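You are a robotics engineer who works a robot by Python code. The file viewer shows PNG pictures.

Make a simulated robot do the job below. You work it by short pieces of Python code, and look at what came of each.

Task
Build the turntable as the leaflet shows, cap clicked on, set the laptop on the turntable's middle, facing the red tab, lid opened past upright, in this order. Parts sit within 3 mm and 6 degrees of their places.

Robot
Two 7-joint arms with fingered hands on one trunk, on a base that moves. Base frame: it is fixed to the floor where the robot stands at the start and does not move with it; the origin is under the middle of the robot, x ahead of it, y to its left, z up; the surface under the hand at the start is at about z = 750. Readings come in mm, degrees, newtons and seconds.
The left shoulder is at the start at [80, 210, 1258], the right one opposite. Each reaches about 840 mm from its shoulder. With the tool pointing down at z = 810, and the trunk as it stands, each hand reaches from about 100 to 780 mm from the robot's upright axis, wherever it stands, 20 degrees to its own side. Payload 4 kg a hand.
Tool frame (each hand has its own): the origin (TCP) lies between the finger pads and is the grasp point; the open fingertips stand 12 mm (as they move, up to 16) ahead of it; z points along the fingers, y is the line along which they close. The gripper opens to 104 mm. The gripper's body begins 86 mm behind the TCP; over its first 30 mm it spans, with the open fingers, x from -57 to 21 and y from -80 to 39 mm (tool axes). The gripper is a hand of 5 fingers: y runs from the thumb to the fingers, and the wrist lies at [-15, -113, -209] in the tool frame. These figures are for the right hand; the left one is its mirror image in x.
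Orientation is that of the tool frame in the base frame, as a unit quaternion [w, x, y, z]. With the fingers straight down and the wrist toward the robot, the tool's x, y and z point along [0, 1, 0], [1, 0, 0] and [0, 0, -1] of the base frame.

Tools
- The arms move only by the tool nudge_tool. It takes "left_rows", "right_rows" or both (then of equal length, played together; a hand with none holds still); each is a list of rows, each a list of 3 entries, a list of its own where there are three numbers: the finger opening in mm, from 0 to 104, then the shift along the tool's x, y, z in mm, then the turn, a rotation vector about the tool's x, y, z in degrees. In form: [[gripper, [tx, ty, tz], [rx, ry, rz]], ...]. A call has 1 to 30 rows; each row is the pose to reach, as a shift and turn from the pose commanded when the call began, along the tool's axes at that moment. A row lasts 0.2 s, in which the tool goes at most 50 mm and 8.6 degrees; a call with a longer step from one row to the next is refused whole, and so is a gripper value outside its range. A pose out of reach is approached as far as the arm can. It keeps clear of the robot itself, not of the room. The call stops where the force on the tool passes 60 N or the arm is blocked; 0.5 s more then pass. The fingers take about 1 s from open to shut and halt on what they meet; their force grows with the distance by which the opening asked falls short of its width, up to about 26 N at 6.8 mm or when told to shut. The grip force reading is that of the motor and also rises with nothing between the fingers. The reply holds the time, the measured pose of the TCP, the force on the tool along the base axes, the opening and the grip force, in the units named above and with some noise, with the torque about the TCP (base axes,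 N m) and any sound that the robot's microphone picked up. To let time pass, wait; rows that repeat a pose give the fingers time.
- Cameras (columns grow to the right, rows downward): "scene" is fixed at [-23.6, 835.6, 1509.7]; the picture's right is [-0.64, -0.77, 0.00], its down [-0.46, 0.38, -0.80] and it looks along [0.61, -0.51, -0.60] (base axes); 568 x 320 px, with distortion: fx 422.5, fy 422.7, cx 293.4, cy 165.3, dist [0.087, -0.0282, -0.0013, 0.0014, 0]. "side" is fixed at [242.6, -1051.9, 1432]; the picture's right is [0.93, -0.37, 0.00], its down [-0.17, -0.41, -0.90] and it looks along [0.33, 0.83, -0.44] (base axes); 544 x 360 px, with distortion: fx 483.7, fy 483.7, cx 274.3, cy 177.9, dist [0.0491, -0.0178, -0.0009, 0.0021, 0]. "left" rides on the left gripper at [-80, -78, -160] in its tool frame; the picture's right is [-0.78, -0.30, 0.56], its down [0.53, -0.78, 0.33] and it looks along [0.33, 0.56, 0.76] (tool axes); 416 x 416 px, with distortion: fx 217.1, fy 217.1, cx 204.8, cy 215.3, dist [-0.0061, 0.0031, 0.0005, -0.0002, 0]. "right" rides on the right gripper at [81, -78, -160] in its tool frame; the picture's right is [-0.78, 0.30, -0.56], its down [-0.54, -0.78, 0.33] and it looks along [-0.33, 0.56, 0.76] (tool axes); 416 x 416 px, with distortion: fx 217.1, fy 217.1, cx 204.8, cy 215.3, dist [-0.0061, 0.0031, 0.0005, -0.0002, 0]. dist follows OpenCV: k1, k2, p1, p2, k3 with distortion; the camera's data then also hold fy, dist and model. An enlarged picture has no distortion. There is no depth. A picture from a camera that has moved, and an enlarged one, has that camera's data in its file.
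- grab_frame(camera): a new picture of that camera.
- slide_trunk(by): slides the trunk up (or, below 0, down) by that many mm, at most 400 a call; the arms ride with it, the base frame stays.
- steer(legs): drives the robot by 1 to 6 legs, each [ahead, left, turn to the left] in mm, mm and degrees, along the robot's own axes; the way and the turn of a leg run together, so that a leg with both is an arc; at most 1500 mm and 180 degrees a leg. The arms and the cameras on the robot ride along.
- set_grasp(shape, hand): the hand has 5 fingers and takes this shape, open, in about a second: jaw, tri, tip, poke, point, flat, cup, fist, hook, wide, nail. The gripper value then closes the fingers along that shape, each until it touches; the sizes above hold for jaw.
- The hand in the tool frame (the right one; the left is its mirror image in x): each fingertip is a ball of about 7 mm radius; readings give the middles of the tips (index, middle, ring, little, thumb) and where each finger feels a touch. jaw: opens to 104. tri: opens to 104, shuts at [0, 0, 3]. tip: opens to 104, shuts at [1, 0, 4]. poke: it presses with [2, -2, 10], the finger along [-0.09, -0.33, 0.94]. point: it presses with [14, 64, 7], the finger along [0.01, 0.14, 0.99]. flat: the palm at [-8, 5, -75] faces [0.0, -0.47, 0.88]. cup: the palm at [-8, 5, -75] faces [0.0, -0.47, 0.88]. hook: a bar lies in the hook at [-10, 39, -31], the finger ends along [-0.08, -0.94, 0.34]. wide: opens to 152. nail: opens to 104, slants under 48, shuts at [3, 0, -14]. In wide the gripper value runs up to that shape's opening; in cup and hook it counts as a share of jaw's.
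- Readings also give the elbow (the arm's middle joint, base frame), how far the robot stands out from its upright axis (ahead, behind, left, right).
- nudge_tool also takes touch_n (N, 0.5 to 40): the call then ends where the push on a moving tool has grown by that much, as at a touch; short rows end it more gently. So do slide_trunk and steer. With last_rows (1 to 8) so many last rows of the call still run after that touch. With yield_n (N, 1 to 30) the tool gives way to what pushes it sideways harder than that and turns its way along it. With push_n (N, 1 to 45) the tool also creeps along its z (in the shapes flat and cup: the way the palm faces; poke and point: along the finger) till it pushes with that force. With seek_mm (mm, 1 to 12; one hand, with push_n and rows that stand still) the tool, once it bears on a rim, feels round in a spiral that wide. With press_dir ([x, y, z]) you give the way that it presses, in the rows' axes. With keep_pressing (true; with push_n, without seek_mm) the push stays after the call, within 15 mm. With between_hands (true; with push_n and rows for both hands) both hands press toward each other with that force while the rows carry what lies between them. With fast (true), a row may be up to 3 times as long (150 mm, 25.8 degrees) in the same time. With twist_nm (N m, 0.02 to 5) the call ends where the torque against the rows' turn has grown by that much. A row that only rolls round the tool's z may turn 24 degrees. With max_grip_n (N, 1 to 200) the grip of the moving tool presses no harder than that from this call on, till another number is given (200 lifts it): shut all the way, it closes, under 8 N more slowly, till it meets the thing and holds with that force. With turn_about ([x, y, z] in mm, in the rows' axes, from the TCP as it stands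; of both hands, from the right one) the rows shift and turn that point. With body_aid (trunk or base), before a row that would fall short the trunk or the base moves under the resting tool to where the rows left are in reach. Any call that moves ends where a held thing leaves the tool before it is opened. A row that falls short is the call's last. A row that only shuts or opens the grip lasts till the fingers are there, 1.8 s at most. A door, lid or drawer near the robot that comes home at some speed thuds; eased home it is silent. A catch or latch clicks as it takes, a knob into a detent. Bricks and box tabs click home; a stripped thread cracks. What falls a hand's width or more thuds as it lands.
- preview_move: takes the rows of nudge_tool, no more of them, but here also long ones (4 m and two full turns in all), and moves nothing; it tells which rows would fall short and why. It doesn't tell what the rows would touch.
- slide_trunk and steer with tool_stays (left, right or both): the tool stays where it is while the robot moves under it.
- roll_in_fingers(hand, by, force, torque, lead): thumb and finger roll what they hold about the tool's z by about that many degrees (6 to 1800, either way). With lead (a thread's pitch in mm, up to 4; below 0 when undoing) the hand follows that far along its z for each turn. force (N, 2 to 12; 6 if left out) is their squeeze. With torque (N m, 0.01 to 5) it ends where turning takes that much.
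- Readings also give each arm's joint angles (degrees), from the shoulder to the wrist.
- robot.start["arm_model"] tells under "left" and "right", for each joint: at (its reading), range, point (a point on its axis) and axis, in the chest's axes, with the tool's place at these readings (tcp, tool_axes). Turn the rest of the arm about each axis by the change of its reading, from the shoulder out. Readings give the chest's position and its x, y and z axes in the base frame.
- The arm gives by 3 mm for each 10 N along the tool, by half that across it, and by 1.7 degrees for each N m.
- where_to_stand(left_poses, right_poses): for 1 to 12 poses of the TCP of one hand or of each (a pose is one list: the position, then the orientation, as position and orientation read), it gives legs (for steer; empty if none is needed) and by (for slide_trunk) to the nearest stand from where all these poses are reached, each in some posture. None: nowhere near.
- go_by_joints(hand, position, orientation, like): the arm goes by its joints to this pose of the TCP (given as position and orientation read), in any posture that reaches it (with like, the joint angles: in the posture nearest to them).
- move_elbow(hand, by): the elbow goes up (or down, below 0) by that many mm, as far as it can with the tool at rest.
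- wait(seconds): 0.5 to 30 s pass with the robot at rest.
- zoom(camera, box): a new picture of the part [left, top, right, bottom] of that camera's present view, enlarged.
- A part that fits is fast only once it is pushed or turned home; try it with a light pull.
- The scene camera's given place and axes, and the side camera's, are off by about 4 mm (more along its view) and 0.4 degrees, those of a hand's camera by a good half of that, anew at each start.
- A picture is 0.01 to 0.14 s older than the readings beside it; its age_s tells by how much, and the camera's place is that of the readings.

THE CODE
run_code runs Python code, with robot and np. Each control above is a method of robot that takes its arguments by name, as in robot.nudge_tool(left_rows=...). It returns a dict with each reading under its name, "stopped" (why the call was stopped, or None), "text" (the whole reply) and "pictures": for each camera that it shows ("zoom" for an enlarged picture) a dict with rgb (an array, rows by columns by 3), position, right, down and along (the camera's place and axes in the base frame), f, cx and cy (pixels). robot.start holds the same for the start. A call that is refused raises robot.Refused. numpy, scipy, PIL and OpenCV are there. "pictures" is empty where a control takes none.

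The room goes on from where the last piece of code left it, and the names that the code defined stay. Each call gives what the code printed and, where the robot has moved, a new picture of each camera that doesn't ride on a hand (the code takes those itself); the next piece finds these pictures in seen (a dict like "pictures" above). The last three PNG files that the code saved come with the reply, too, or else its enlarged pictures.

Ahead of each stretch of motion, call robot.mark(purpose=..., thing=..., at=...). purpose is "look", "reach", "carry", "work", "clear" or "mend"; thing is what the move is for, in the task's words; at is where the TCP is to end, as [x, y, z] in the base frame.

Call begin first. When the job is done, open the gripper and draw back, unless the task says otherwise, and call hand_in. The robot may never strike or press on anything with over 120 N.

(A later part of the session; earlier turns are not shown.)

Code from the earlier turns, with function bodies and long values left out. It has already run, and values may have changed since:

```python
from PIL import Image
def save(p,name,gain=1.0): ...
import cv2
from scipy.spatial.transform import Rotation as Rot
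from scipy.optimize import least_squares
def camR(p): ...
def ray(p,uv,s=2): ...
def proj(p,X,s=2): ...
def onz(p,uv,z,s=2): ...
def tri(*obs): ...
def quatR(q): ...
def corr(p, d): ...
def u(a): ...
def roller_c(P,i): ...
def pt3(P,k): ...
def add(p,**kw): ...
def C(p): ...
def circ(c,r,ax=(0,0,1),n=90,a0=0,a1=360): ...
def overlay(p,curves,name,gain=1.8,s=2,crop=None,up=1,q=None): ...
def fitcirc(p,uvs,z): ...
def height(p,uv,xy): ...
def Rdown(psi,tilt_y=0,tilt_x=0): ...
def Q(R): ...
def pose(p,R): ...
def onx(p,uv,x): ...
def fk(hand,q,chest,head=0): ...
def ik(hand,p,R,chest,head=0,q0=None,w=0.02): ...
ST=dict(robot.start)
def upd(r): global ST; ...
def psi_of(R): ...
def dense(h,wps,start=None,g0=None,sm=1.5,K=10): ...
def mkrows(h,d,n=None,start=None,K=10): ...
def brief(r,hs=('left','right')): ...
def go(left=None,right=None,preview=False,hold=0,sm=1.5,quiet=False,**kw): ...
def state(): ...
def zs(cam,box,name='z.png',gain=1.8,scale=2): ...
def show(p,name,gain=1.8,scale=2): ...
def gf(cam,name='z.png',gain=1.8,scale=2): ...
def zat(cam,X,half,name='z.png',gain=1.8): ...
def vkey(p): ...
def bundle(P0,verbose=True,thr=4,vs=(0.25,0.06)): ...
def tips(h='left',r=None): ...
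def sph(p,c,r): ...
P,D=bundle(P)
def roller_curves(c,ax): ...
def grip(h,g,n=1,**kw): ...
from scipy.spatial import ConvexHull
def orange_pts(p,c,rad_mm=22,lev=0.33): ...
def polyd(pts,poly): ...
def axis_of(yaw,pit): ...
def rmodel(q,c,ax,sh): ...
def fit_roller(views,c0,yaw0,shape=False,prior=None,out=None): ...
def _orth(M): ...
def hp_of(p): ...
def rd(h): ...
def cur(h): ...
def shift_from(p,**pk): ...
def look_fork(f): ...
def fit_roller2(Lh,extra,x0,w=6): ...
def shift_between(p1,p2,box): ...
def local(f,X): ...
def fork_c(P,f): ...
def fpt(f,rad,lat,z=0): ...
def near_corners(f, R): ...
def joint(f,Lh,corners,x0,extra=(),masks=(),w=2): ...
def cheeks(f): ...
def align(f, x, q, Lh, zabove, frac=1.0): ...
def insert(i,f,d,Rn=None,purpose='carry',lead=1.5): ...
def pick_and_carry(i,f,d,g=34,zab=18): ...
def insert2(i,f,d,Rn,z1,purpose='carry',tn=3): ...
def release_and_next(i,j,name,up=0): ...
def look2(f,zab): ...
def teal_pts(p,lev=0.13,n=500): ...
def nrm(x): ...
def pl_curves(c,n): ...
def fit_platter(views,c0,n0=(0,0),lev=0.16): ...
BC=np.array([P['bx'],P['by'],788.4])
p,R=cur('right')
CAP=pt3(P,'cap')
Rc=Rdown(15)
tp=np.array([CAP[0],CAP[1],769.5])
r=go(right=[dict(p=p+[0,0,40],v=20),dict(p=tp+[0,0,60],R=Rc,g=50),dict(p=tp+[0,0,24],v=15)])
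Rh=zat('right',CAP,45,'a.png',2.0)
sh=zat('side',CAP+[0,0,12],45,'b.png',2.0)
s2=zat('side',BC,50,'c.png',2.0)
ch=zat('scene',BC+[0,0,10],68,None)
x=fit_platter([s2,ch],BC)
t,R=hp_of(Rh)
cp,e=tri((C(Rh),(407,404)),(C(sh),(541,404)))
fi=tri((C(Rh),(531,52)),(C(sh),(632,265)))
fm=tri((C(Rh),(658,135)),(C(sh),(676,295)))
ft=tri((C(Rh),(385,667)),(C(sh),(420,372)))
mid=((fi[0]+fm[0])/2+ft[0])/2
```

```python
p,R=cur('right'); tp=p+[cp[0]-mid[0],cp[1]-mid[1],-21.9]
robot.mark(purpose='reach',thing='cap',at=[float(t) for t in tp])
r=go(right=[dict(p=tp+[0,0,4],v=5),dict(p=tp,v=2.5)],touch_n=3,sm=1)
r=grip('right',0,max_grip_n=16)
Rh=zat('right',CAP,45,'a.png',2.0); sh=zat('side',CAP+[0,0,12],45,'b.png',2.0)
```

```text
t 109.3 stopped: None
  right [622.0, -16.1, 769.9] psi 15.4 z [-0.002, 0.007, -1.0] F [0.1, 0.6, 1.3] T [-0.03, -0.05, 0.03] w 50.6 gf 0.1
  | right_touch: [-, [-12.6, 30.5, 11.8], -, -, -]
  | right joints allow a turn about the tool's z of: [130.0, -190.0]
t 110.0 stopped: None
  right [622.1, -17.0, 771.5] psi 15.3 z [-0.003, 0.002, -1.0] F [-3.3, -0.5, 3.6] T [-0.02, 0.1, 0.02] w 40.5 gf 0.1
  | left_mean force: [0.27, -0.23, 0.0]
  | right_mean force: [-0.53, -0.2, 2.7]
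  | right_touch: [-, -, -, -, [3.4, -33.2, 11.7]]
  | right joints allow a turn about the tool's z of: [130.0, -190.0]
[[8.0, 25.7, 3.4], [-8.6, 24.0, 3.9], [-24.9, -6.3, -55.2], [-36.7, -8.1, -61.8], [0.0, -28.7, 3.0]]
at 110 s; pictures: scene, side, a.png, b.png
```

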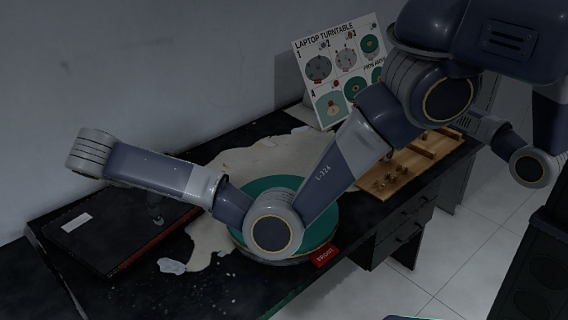

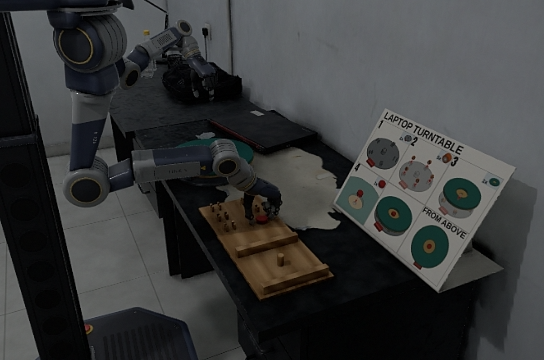

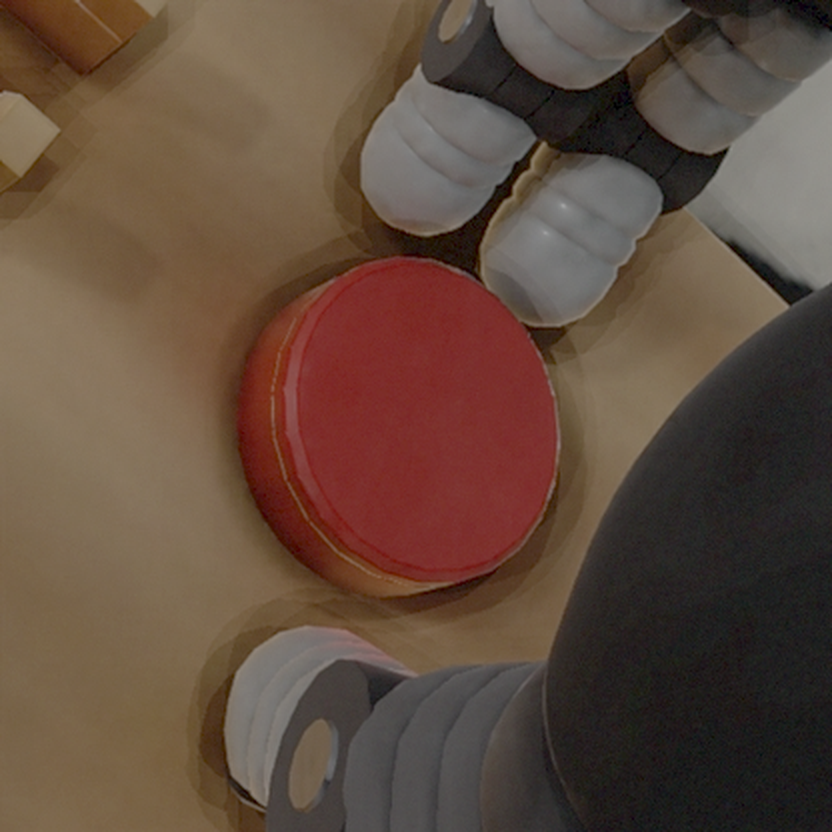

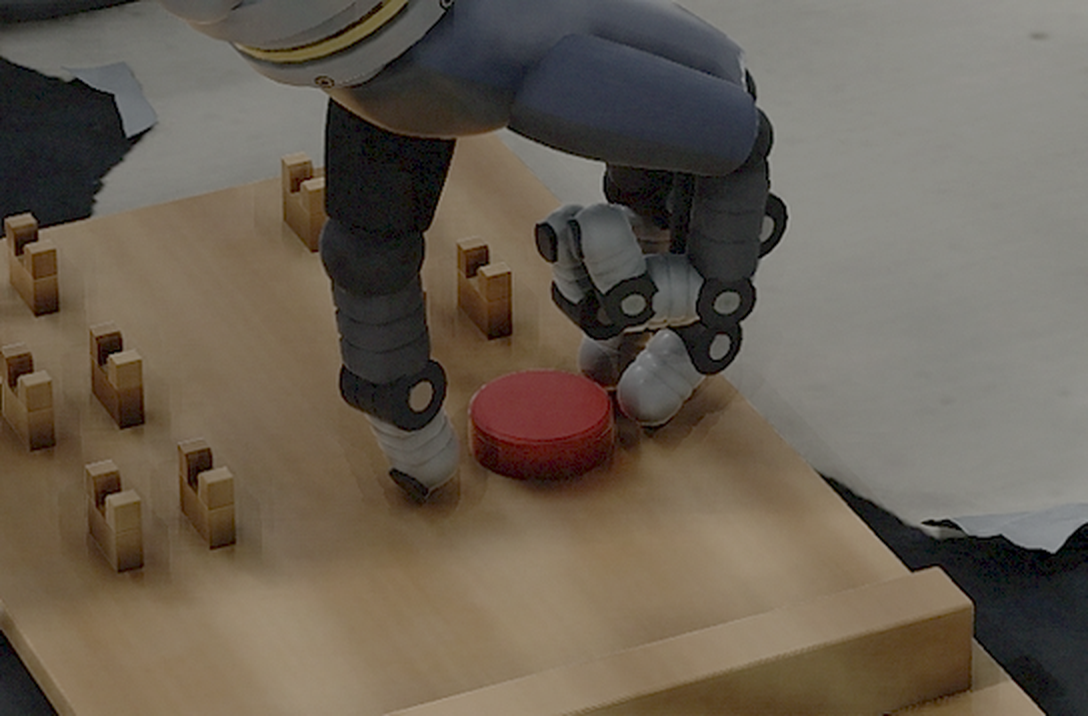

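```python
p,R=cur('right')
r=go(right=[dict(p=p+[0,0,1.3],n=1),dict(n=4)],sm=0,max_grip_n=16); print(r['right_fingertips'])
Rh=zat('right',CAP,45,'a.png',2.0); sh=zat('side',CAP+[0,0,12],45,'b.png',2.0)
```

```text
t 111.5 stopped: None
  right [623.2, -16.0, 770.2] psi 15.2 z [-0.006, 0.005, -1.0] F [-0.1, 0.3, 0.6] T [-0.02, 0.0, 0.02] w 22.5 gf 13.0
  | left_mean force: [-0.02, -0.04, 0.23]
  | right_mean force: [-0.33, -0.15, 1.86]
  | right_touch: [[7.1, 12.8, 3.8], [-7.1, 12.8, 4.0], -, -, [-0.7, -16.9, 3.5]]
  | right joints allow a turn about the tool's z of: [130.0, -190.0]
[[9.4, 17.0, 3.5], [-9.4, 16.7, 4.1], [-25.1, -7.1, -59.7], [-35.8, -7.1, -65.9], [0.2, -21.6, 2.6]]
at 111 s; pictures: scene, side, a.png, b.png
```

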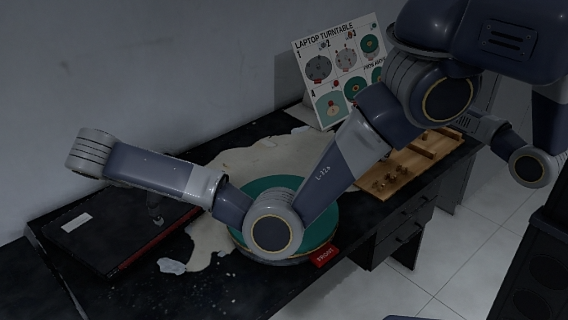

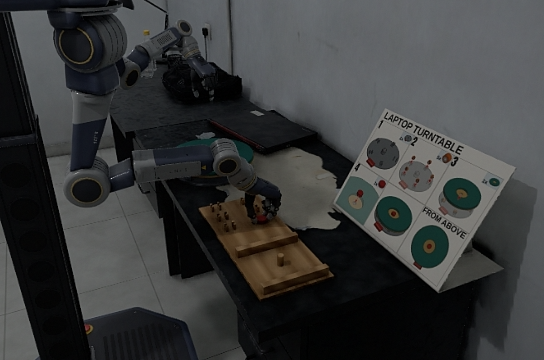

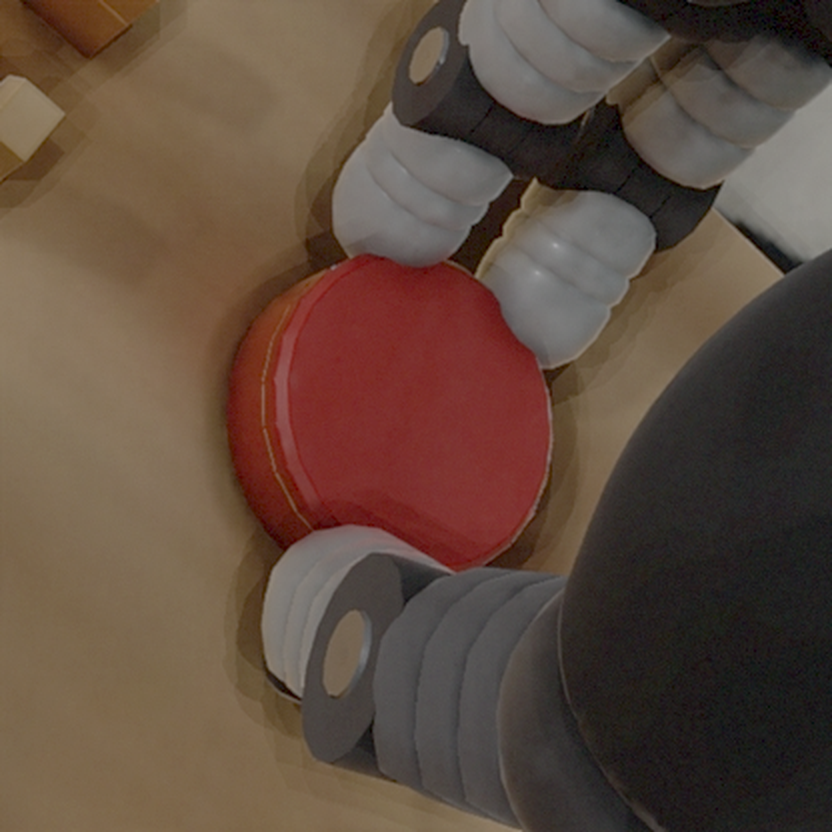

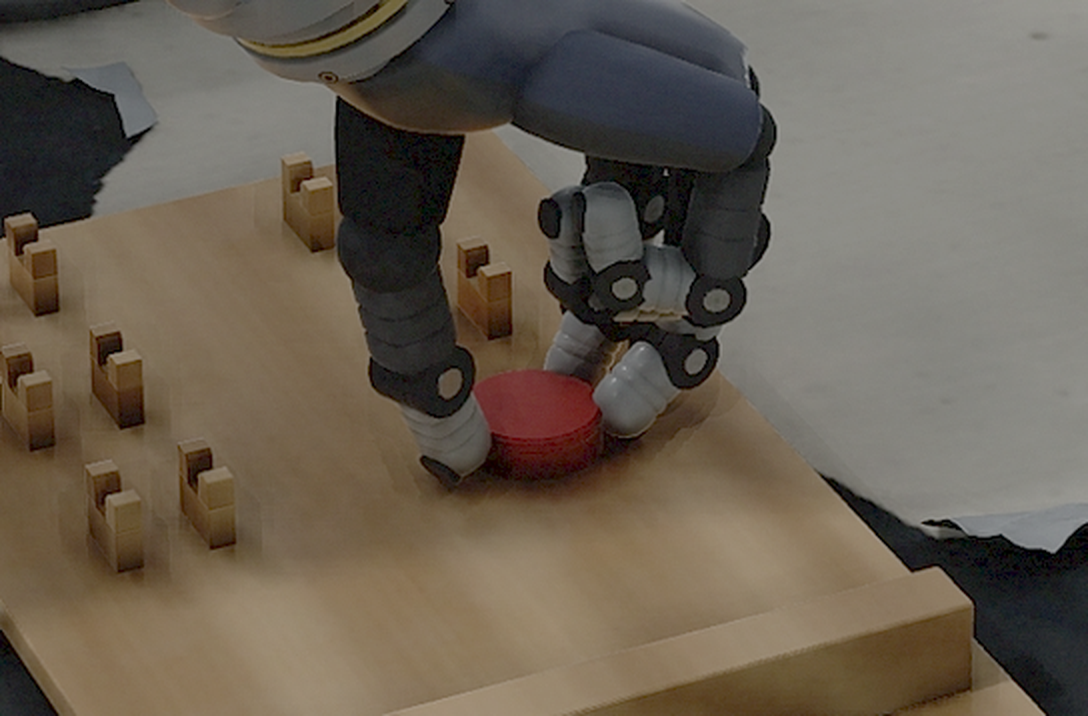

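```python
p,R=cur('right'); cp=onz(C(Rh),(420,414),765.7); relc=R.T@(cp-p); print(relc)
Rn=Rdown(40); tp=np.array([P['bx'],P['by'],798.3])-Rn@relc
robot.mark(purpose='carry',thing='cap',at=[float(t) for t in tp])
r=go(right=[dict(p=p+[0,0,10],v=7),dict(p=p+[0,0,65],v=25),dict(p=tp+[0,0,38],R=Rn,v=40),dict(p=tp+[0,0,10],v=9)]); print(r['right_fingertips'])
CH=np.array([P['bx'],P['by'],803.])
Rh=zat('right',CH,36,'a.png',2.0); sh=zat('side',CH,45,'b.png',2.0); Lh=zat('left',CH,35,'c.png',2.0)
```

```text
[ 0.9 -1.   4.9]
t 115.9 stopped: None
  right [592.5, 372.6, 812.4] psi 40.2 z [-0.001, -0.002, -1.0] F [-0.5, -0.8, -1.0] T [0.02, 0.01, 0.01] w 21.0 gf 16.0
  | right_touch: [[6.6, 12.8, 4.2], [-6.9, 13.2, 4.3], -, -, [-1.3, -17.4, 3.4]]
  | right joints allow a turn about the tool's z of: [80.0, -90.0]
[[7.8, 17.1, 4.2], [-9.4, 16.7, 4.1], [-24.9, -3.9, -65.3], [-36.7, -5.4, -71.3], [-1.7, -22.1, 3.5]]
at 116 s; pictures: scene, side, a.png, b.png, c.png
```

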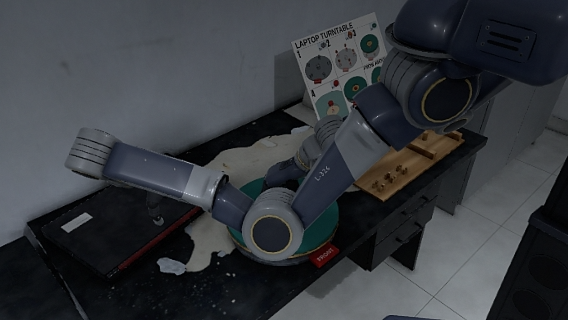

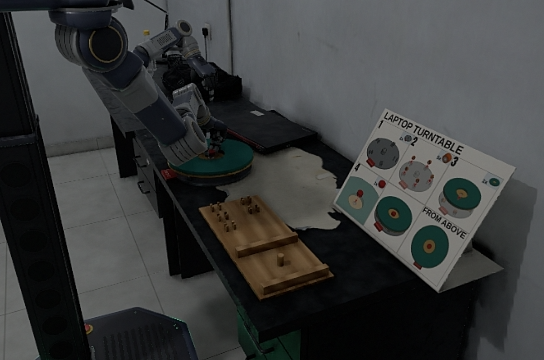

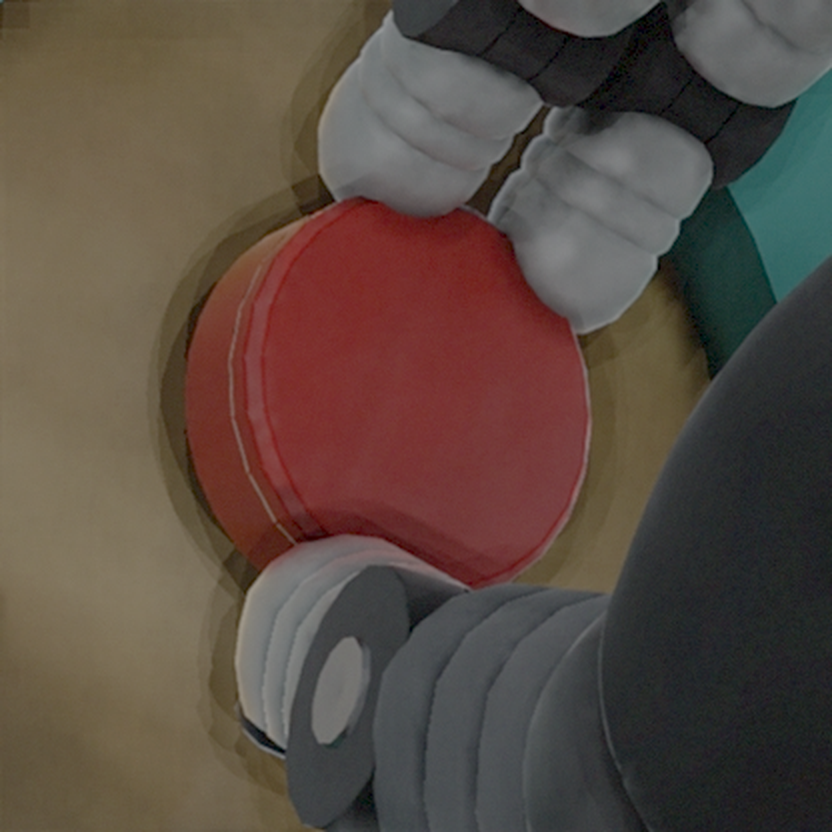

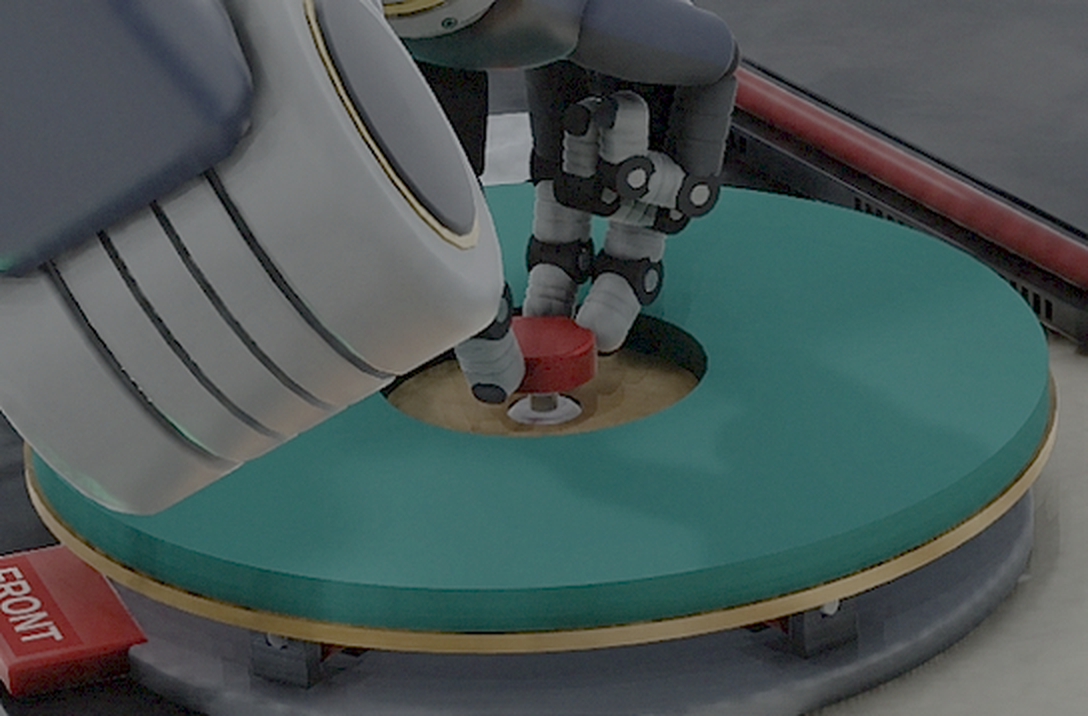

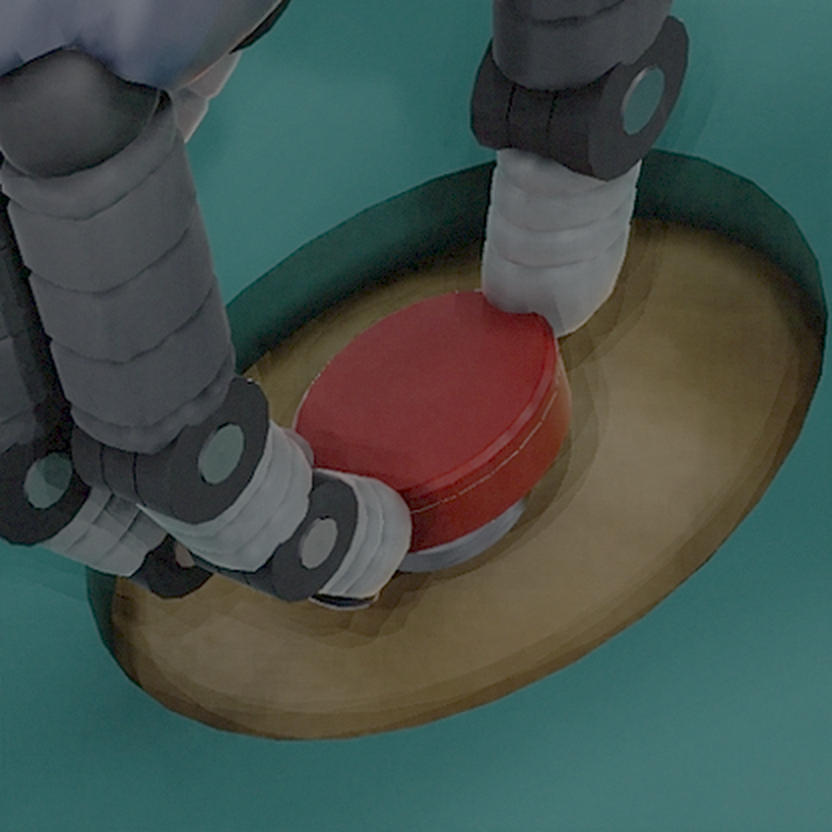

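```python
def red_pts(p,c,rad_mm=24,lev=0.30):
    a=cv2.resize(p['rgb'].astype(np.float32),None,fx=2,fy=2,interpolation=cv2.INTER_CUBIC); a=cv2.GaussianBlur(a,(0,0),1.0)
    o=(a[...,0]-a[...,1])/(a[...,0]+a[...,1]+6); m=(o>lev).astype(np.uint8)
    q=C(p); uv=proj(q,c)[0]; sc=2*p['f']/((np.array(c)-q['position'])@q['along'])
    yy,xx=np.mgrid[:m.shape[0],:m.shape[1]]; m[(xx-uv[0])**2+(yy-uv[1])**2>(rad_mm*sc)**2]=0
    cs,_=cv2.findContours(m,cv2.RETR_EXTERNAL,cv2.CHAIN_APPROX_NONE); pts=max(cs,key=len)[:,0,:].astype(float)
    return pts[::max(1,len(pts)//250)],sc
def cap_hull(q,c,n,H=10.2):
    X=np.concatenate([circ(c,15.0,n,48),circ(c-n*1,16,n,48),circ(c-n*H,15.8,n,48)]); uv=proj(q,X); return uv[ConvexHull(uv).vertices]
def fit_cap(views,c0,free=(),out=None):
    data=[(p.get('q') or C(p),)+red_pts(p,np.array(c0)-[0,0,5]) for p in views]
    def qs(x):
        o=[]
        for i,(q,_,_) in enumerate(data):
            if i in free: q=dict(q); q['position']=q['position']+x[5+3*free.index(i):8+3*free.index(i)]
            o.append(q)
        return o
    def res(x): return np.concatenate([polyd(pts,cap_hull(q,x[:3],nrm(x[3:5])))/sc for q,(_,pts,sc) in zip(qs(x),data)]+[x[5:]*0.1])
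    x=np.r_[c0,0,0,np.zeros(3*len(free))]
    for fs in(1.5,0.5,0.2): s=least_squares(res,x,loss='cauchy',f_scale=fs,max_nfev=30); x=s.x
    print('cap',np.round(x,2).tolist(),'inl %.2f'%np.mean(s.fun<0.3))
    if out:
        tiles=[]
        for p,q,(_,pts,sc) in zip(views,qs(x),data):
            im=np.array(Image.fromarray(np.clip(255*(p['rgb']/255.)**0.5,0,255).astype(np.uint8)).resize((p['rgb'].shape[1]*2,p['rgb'].shape[0]*2),Image.LANCZOS))
            for k in(cap_hull(q,x[:3],nrm(x[3:5])),proj(q,circ(x[:3],15,nrm(x[3:5]))),proj(q,circ([P['bx'],P['by'],787.7],10.4))): cv2.polylines(im,[np.round(k*16).astype(np.int32)],True,(0,255,0),1,cv2.LINE_AA,4)
            uv=proj(q,x[:3]-[0,0,6])[0]; h=int(26*sc); tiles.append(cv2.resize(cv2.getRectSubPix(im,(2*h,2*h),tuple(map(float,uv))),(500,500),interpolation=cv2.INTER_CUBIC))
        Image.fromarray(np.hstack(tiles)).save(out)
    return x
w=fitcirc(Lh,[(310,740),(827,330),(640,149),(450,177),(300,259),(700,567),(500,691),(100,640),(180,710),(790,450)],799.7); print(w)
Lh['q']=C(Lh); Lh['q']['position']=Lh['q']['position']+np.r_[np.array([P['bx'],P['by']])-w[0],0]; print(Lh['q']['position']-C(Lh)['position'])
x=fit_cap([sh,Lh,Rh],[P['bx'],P['by'],808],free=(2,),out='a.png'); print(np.array([P['bx'],P['by']])-x[:2])
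```

```text
(array([590.7, 372.7]), np.float64(44.07455977588974), array([ 0.2,  0.3,  0.4,  0.2, -1. ,  0. , -0.9,  0.9, -0.1,  0.1]))
[ 0.9 -2.1  0. ]
cap [591.17, 371.12, 808.61, 1.19, 0.85, 1.9, -1.49, -1.06] inl 0.50
[ 0.4 -0.5]
at 116 s; pictures: a.png
```

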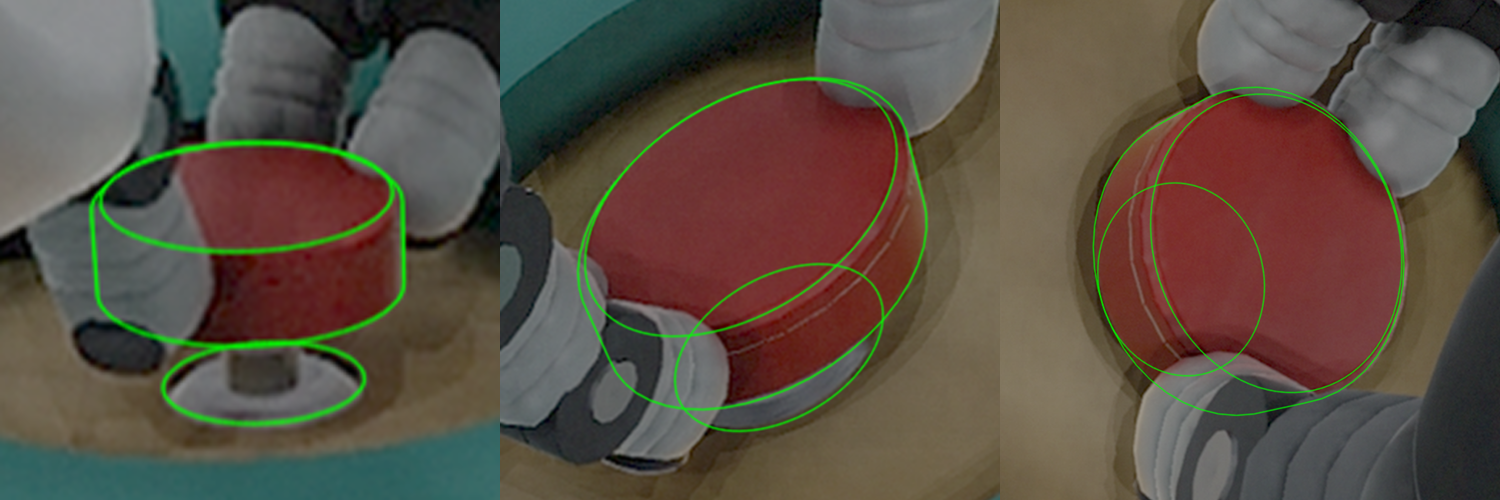

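```python
p,R=cur('right'); d=np.array([0.45,-0.5,-10.6]); dR=Rot.from_rotvec(np.radians([0.6,-0.8,0])).as_matrix()
robot.mark(purpose='carry',thing='cap',at=[float(t) for t in p+d])
r=go(right=[dict(p=p+[d[0],d[1],-3],R=dR@R,v=2,n=2),dict(p=p+d,v=1.6)],touch_n=4,sm=1)
CH=np.array([P['bx'],P['by'],797.])
Rh=zat('right',CH,36,None); sh=zat('side',CH,45,None); q0=Lh['q']['position']-C(Lh)['position']; Lh=zat('left',CH,35,None); Lh['q']=C(Lh); Lh['q']['position']=Lh['q']['position']+q0
x=fit_cap([sh,Lh,Rh],[P['bx'],P['by'],801],free=(2,),out='a.png')
```

```text
t 117.6 stopped: None
  right [592.1, 370.5, 801.7] psi 40.1 z [0.009, 0.009, -1.0] F [1.7, 0.1, 1.4] T [0.02, 0.01, 0.0] w 21.1 gf 15.6
  | right_touch: [[7.0, 13.7, 3.6], [-7.2, 13.0, 4.0], -, -, [-0.5, -16.8, 2.9]]
  | right joints allow a turn about the tool's z of: [80.0, -90.0]
cap [590.87, 370.19, 799.52, -0.54, 0.6, -0.27, -0.72, -0.67] inl 0.50
at 118 s; pictures: scene, side, a.png
```

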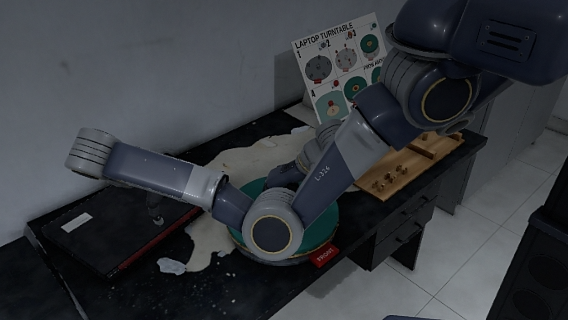

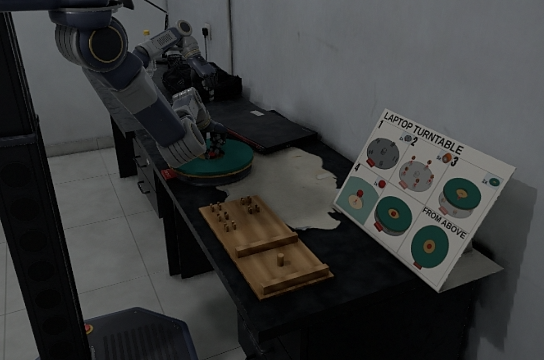

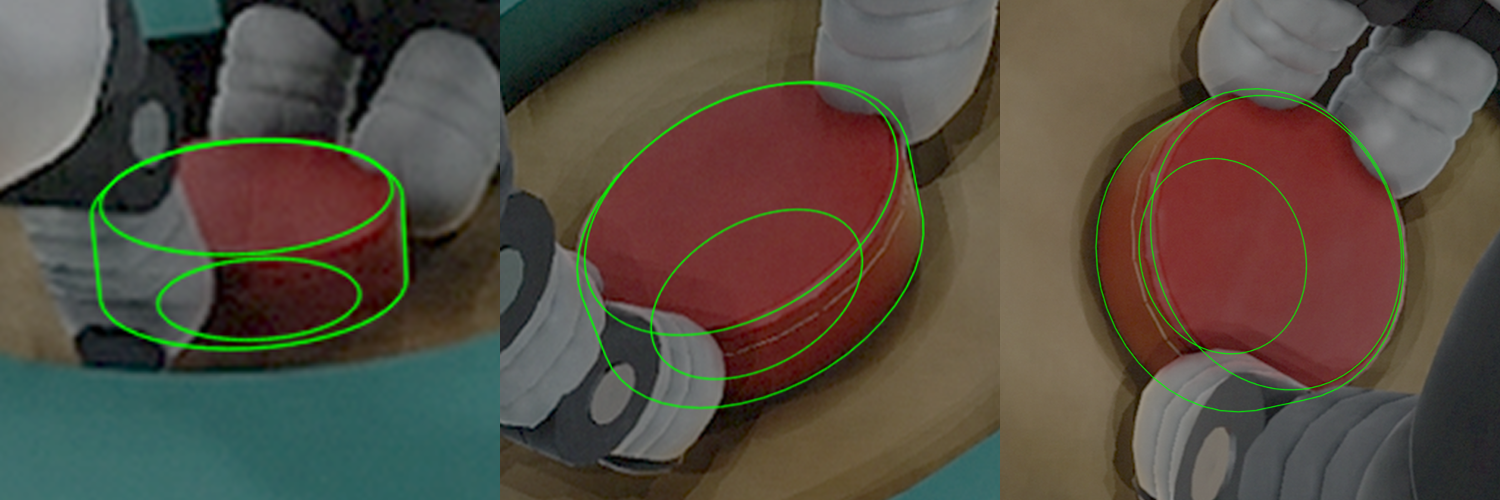

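```python
p,R=cur('right')
robot.mark(purpose='work',thing='cap',at=[float(t) for t in p+[0,0,-2]])
r=grip('right',0,n=6,push_n=15,max_grip_n=22); print(r['text'][-400:])
Rh=zat('right',CH,36,None); sh=zat('side',CH,45,None); Lh=zat('left',CH,35,None); Lh['q']=C(Lh); Lh['q']['position']=Lh['q']['position']+q0
x=fit_cap([sh,Lh,Rh],[P['bx'],P['by'],799],free=(2,),out='a.png')
```

```text
t 119.0 stopped: None
  right [593.5, 371.9, 802.3] psi 40.1 z [0.015, 0.008, -1.0] F [-1.0, -4.1, 15.3] T [-0.18, 0.19, 0.03] w 20.2 gf 22.1
  | left_mean force: [0.06, -0.29, -0.07]
  | right_mean force: [0.36, -3.12, 12.07]
  | right_touch: [[7.5, 12.6, 4.0], [-5.8, 12.3, 4.0], -, -, [-0.3, -20.8, 5.0]]
  | right joints allow a turn about the tool's z of: [80.0, -90.0]
[[7.9, 16.0, 3.6], [-7.9, 16.6, 3.4], [-24.9, -3.9, -65.3], [-36.7, -5.4, -71.3], [-1.7, -22.1, 3.5]]
gles: [-25.0, 35.8, -54.8, 63.9, 5.1, -55.9, 40.0]
right_elbow: [427.9, -4.9, 1008.2]
right joints allow a turn about the tool's z of: [80.0, -90.0]
trunk travel left (down, up): [-633.0, 207.0]
robot x, y, heading: [189.0, 148.4, 0.3]
stands out: [514.0, 270.0, 637.0, 295.0]
chest position: [193.4, 151.1, 1257.6]
chest axes: [[1.0, -0.0003, -0.0011], [0.0003, 1.0, -0.0006], [0.0011, 0.0006, 1.0]]
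cap [591.01, 370.5, 799.31, -0.77, 0.01, 1.23, -0.81, -0.85] inl 0.50
at 119 s; pictures: scene, side, a.png
```

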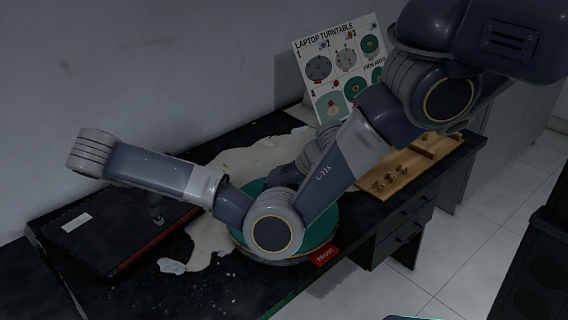

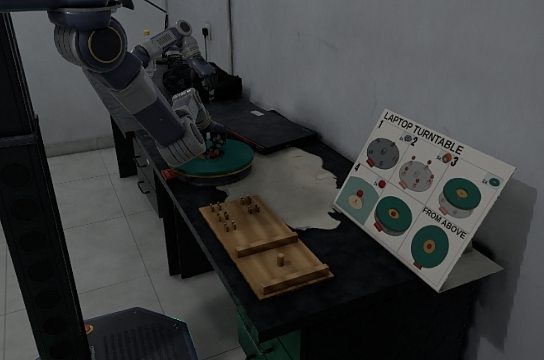

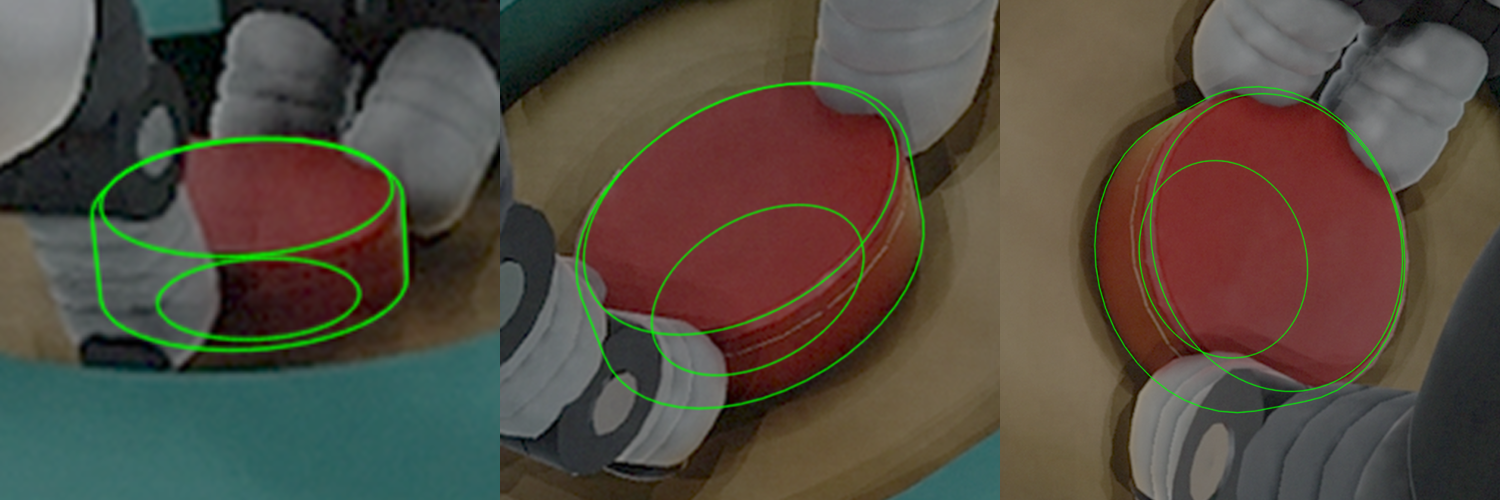

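```python
r=grip('right',0,n=6,push_n=28,max_grip_n=200)
Rh=zat('right',CH,36,None); sh=zat('side',CH,45,None); Lh=zat('left',CH,35,None); Lh['q']=C(Lh); Lh['q']['position']=Lh['q']['position']+q0
x=fit_cap([sh,Lh,Rh],[P['bx'],P['by'],799],free=(2,),out='a.png'); print(r.keys())
```

```text
t 120.4 stopped: None
  right [591.4, 373.0, 800.5] psi 40.3 z [0.012, 0.008, -1.0] F [-2.8, -6.2, 26.5] T [-0.37, 0.41, -0.03] w 20.0 gf 26.8
  | left_mean force: [0.1, -0.12, -0.02]
  | right_mean force: [-2.95, -5.82, 25.76]
  | right_touch: [[6.6, 10.7, 3.0], [-9.0, 11.6, 2.9], -, -, [0.0, -20.5, 6.2]]
  | right joints allow a turn about the tool's z of: [80.0, -90.0]
[[8.8, 14.5, 2.3], [-11.6, 14.6, 2.8], [-24.9, -3.9, -65.3], [-36.7, -5.4, -71.3], [-2.2, -22.0, 3.3]]
cap [592.29, 370.12, 799.74, -0.79, 0.95, 1.41, -1.09, -1.58] inl 0.48
dict_keys(['stopped', 'text', 'time', 'left_position', 'left_orientation', 'left_wrist_force', 'left_mean force', 'left_wrist_torque', 'left_gripper_width', 'left_grasp_force', 'left_shape', 'left_fingertips', 'left_joint angles', 'left_elbow', 'right_position', 'right_orientation', 'right_wrist_force', 'right_mean force', 'right_wrist_torque', 'right_gripper_width', 'right_grasp_force', 'right_shape', 'right_fingertips', 'right_touch', 'right_joint angles', 'right_elbow', "right joints allow a turn about the tool's z of", 'trunk travel left (down, up)', 'robot x, y, heading', 'stands out', 'chest position', 'chest axes', 'pictures'])
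at 120 s; pictures: scene, side, a.png
```

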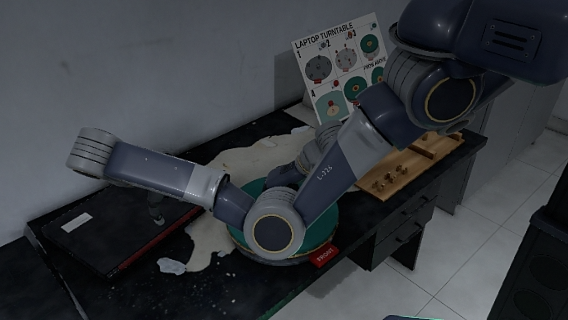

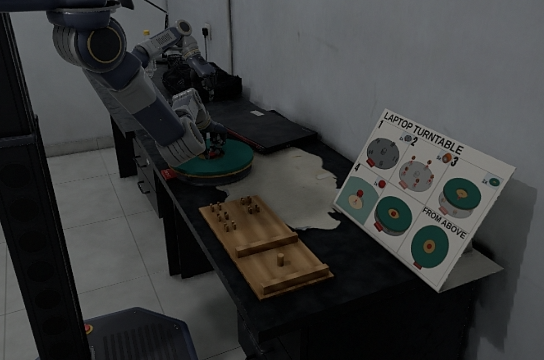

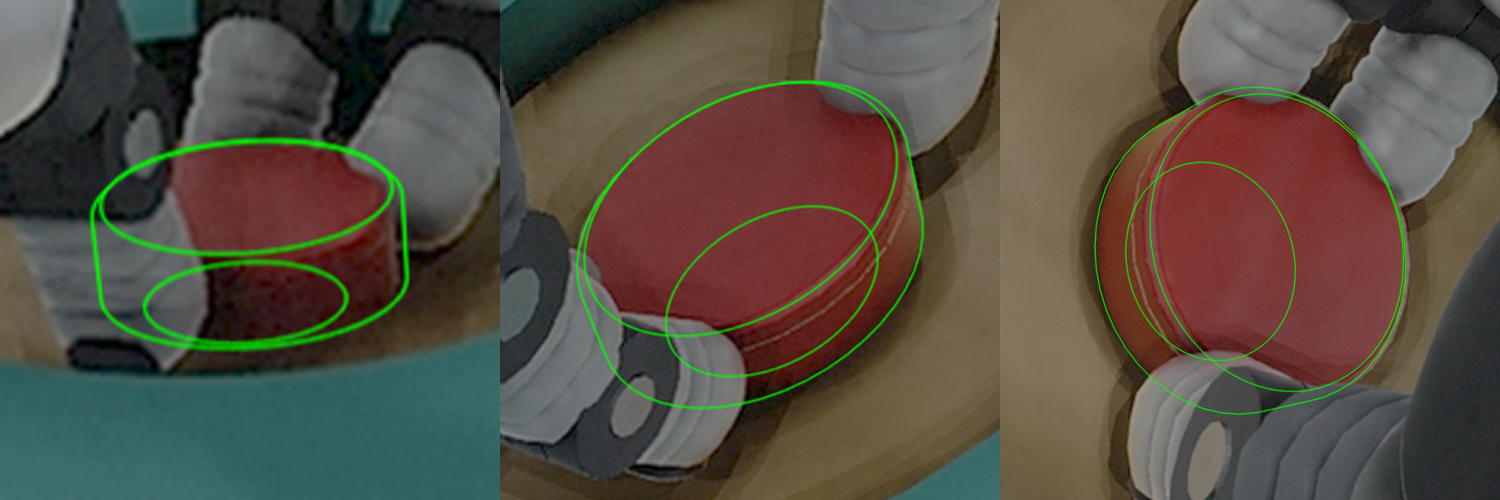

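```python
p,R=cur('right')
robot.mark(purpose='clear',thing='cap',at=[float(t) for t in p+[0,0,30]])
# the first rows take back the push, then the fingers open and the hand rises
r=go(right=[dict(p=p+[0,0,7],n=2),dict(g=46,n=2),dict(n=1),dict(p=p+[0,0,37],v=15)],sm=0) if False else None
r=go(right=[dict(p=p+[0,0,5],g=25,n=2),dict(p=p+[0,0,7],g=46,n=2),dict(n=1),dict(p=p+[0,0,36],v=15)],sm=0)
r=upd(robot.set_grasp(shape='poke',hand='right')); brief(r,['right']); print(r['right_fingertips'])
Rh=zat('right',CH+[0,0,10],50,'b.png',2.0); sh=zat('side',CH+[0,0,10],45,'c.png',2.0); Lh=zat('left',CH,35,None)
w=fit_platter([Lh],BC); Lh['q']=C(Lh); Lh['q']['position']=Lh['q']['position']+q0
x=fit_cap([sh,Lh],[P['bx'],P['by'],799],out='a.png')
```

```text
t 122.9 stopped: None
  right [590.7, 371.5, 820.9] psi 40.1 z [0.015, 0.008, -1.0] F [0.6, 0.0, -0.5] T [0.0, 0.0, 0.03] w 32.6 gf 0.1
  | right joints allow a turn about the tool's z of: [90.0, -100.0]
  | heard: snap
t 124.8 stopped: None
  right [591.1, 371.6, 820.9] psi 40.1 z [0.015, 0.008, -1.0] F [0.0, -0.2, 0.5] T [-0.04, -0.02, 0.0] w 0.2 gf 0.1
[[1.8, 3.7, 5.0], [-8.7, -3.0, -44.9], [-25.5, -6.9, -50.3], [-38.0, -8.8, -57.4], [12.2, -0.4, -37.1]]
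platter [591.33, 372.17, 790.12, -0.75, 1.84] inl 0.55
cap [591.72, 369.99, 800.09, -1.63, 0.76] inl 0.56
at 125 s; pictures: scene, side, b.png, c.png, a.png
```

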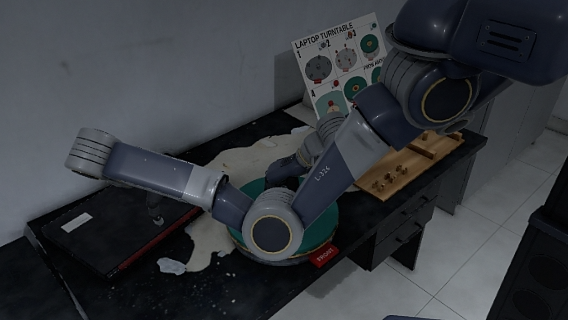

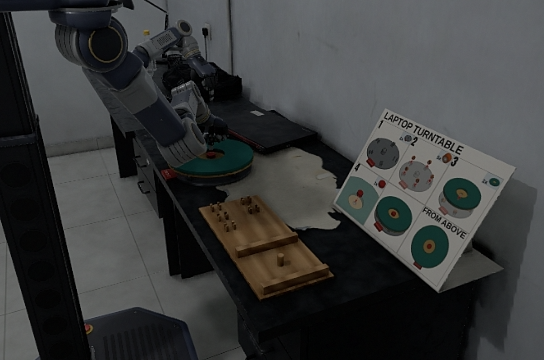

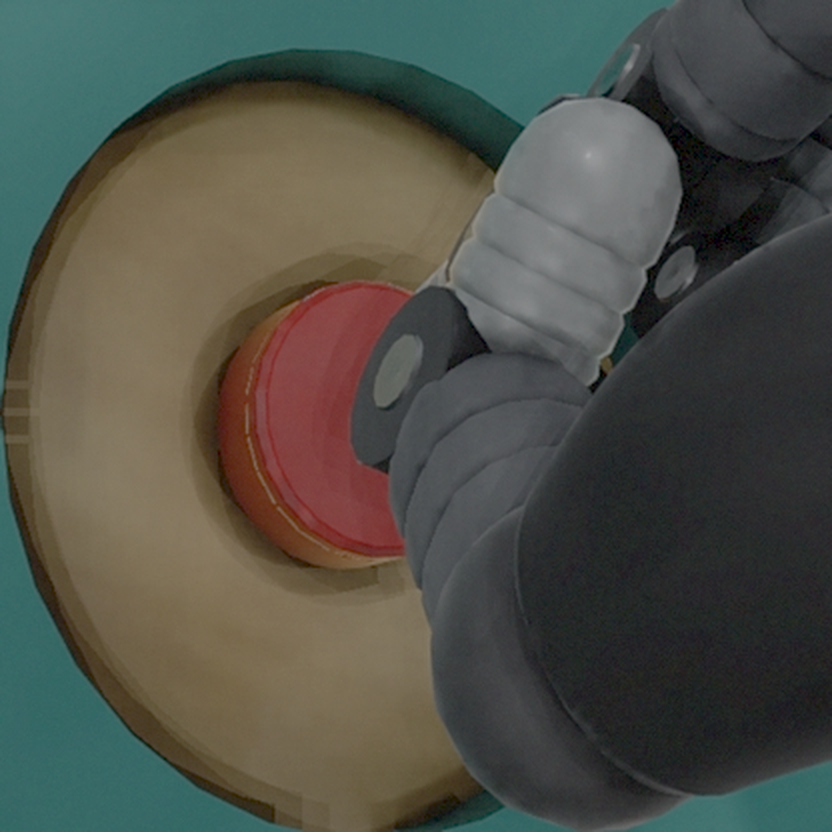

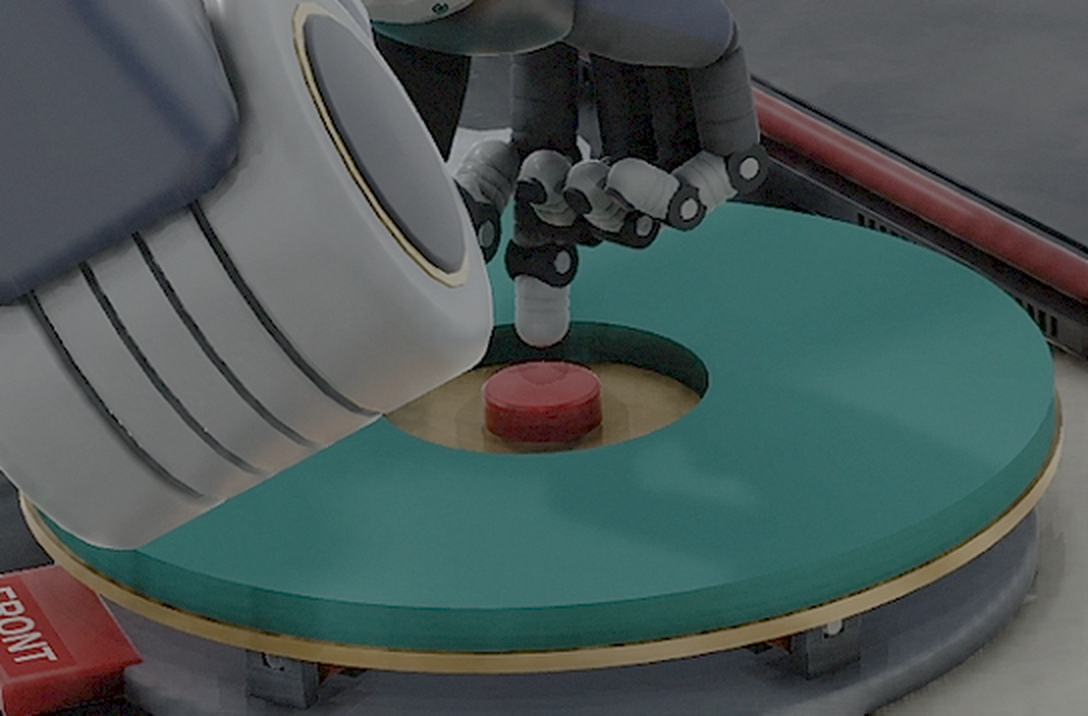

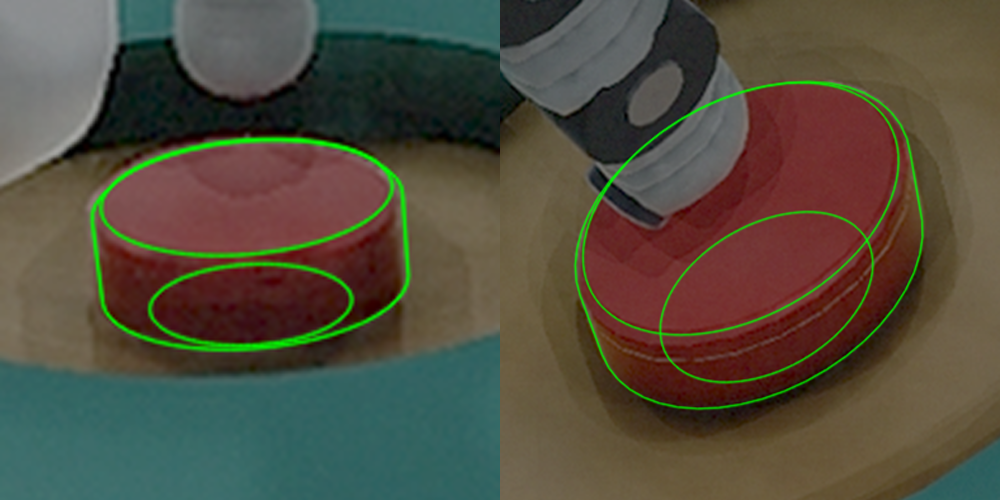

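```python
s_before=sh
p,R=cur('right'); T=p+R@np.array(ST['right_fingertips'][0]); print('tip',T)
print(tri((Lh['q'],proj(Lh['q'],x[:3])[0]+[-90,-75]),(C(sh),(541,321))))
show(Lh,'a.png',2.0)
```

```text
tip [593.9 375.1 817.5]
(array([595.7, 372.6, 818.1]), array([2.7, 2.7]))
at 125 s; pictures: a.png
```

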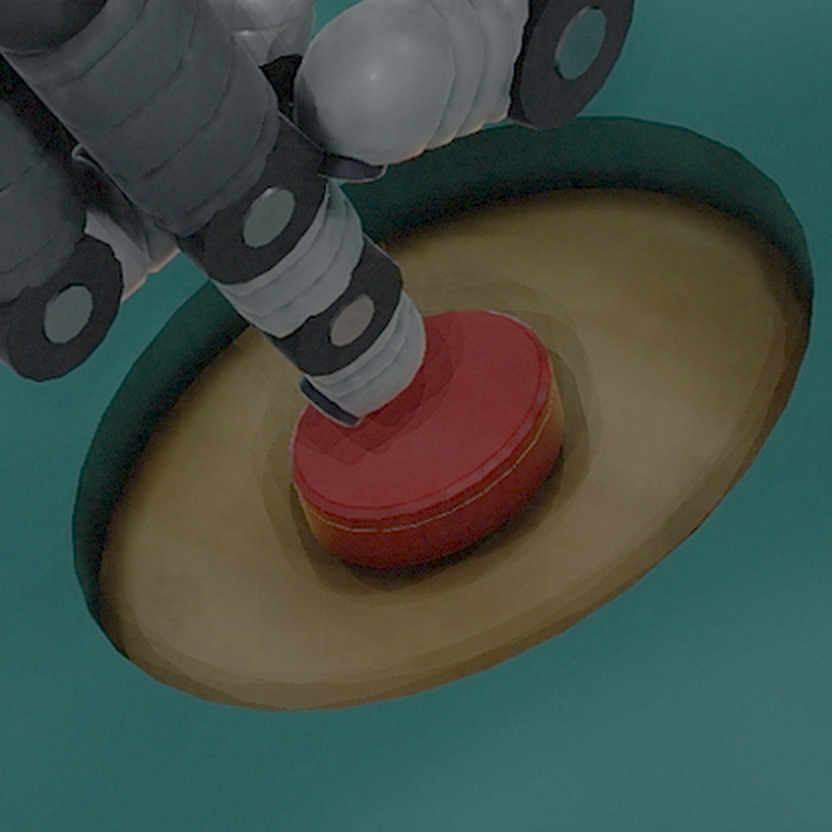

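```python
b,e=tri((Lh['q'],(366,355)),(C(sh),(541,321))); print(b,e)
goal=np.array([P['bx'],P['by']])-1.5*u(40)[:2]; d=np.r_[goal-b[:2],-(b[2]-7.5-800)]; print(d)
robot.mark(purpose='work',thing='cap',at=[float(t) for t in p+d])
r=go(right=[dict(p=p+d+[0,0,2],v=4),dict(p=p+d+[0,0,-2],v=2)],touch_n=3,sm=1); z0=r['right_position'][2]
r=grip('right',0,n=8,push_n=22,press_dir=[0,0,1])
sh=zat('side',CH+[0,0,10],45,'c.png',2.0); Lh=zat('left',CH,35,'b.png',2.0); Lh['q']=C(Lh); Lh['q']['position']=Lh['q']['position']+q0
x=fit_cap([sh,Lh],[P['bx'],P['by'],799],out='a.png')
print(shift_between(s_before,sh,(470,405,620,450)))
```

```text
[593.9 375.  816.3] [0.2 0.2]
[-3.5 -5.4 -8.8]
t 126.4 stopped: None
  right [589.2, 366.6, 813.0] psi 40.1 z [0.015, 0.008, -1.0] F [0.3, 0.0, 0.5] T [-0.01, -0.01, -0.01] w 0.2 gf 0.1
  | right_touch: [[4.7, 3.2, 9.8], -, -, -, -]
  | right joints allow a turn about the tool's z of: [90.0, -100.0]
t 133.2 stopped: None
  right [589.8, 368.1, 812.8] psi 40.2 z [0.022, 0.023, -1.0] F [-3.3, -6.1, 21.3] T [0.1, 0.01, 0.03] w 0.2 gf 0.1
  | left_mean force: [0.21, -0.17, 0.24]
  | right_mean force: [-3.56, -6.27, 21.96]
  | right_touch: [[5.3, 2.9, 11.2], -, -, -, -]
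  | right joints allow a turn about the tool's z of: [80.0, -100.0]
[[1.7, -0.1, 2.3], [-9.3, -4.2, -47.3], [-24.8, -7.0, -55.2], [-36.2, -8.8, -60.4], [6.1, -2.8, -41.4]]
cap [593.14, 370.11, 799.72, 0.46, 2.86] inl 0.40
([2.240000009536743, -2.059999942779541], 0.99)
at 133 s; pictures: scene, side, c.png, b.png, a.png
```

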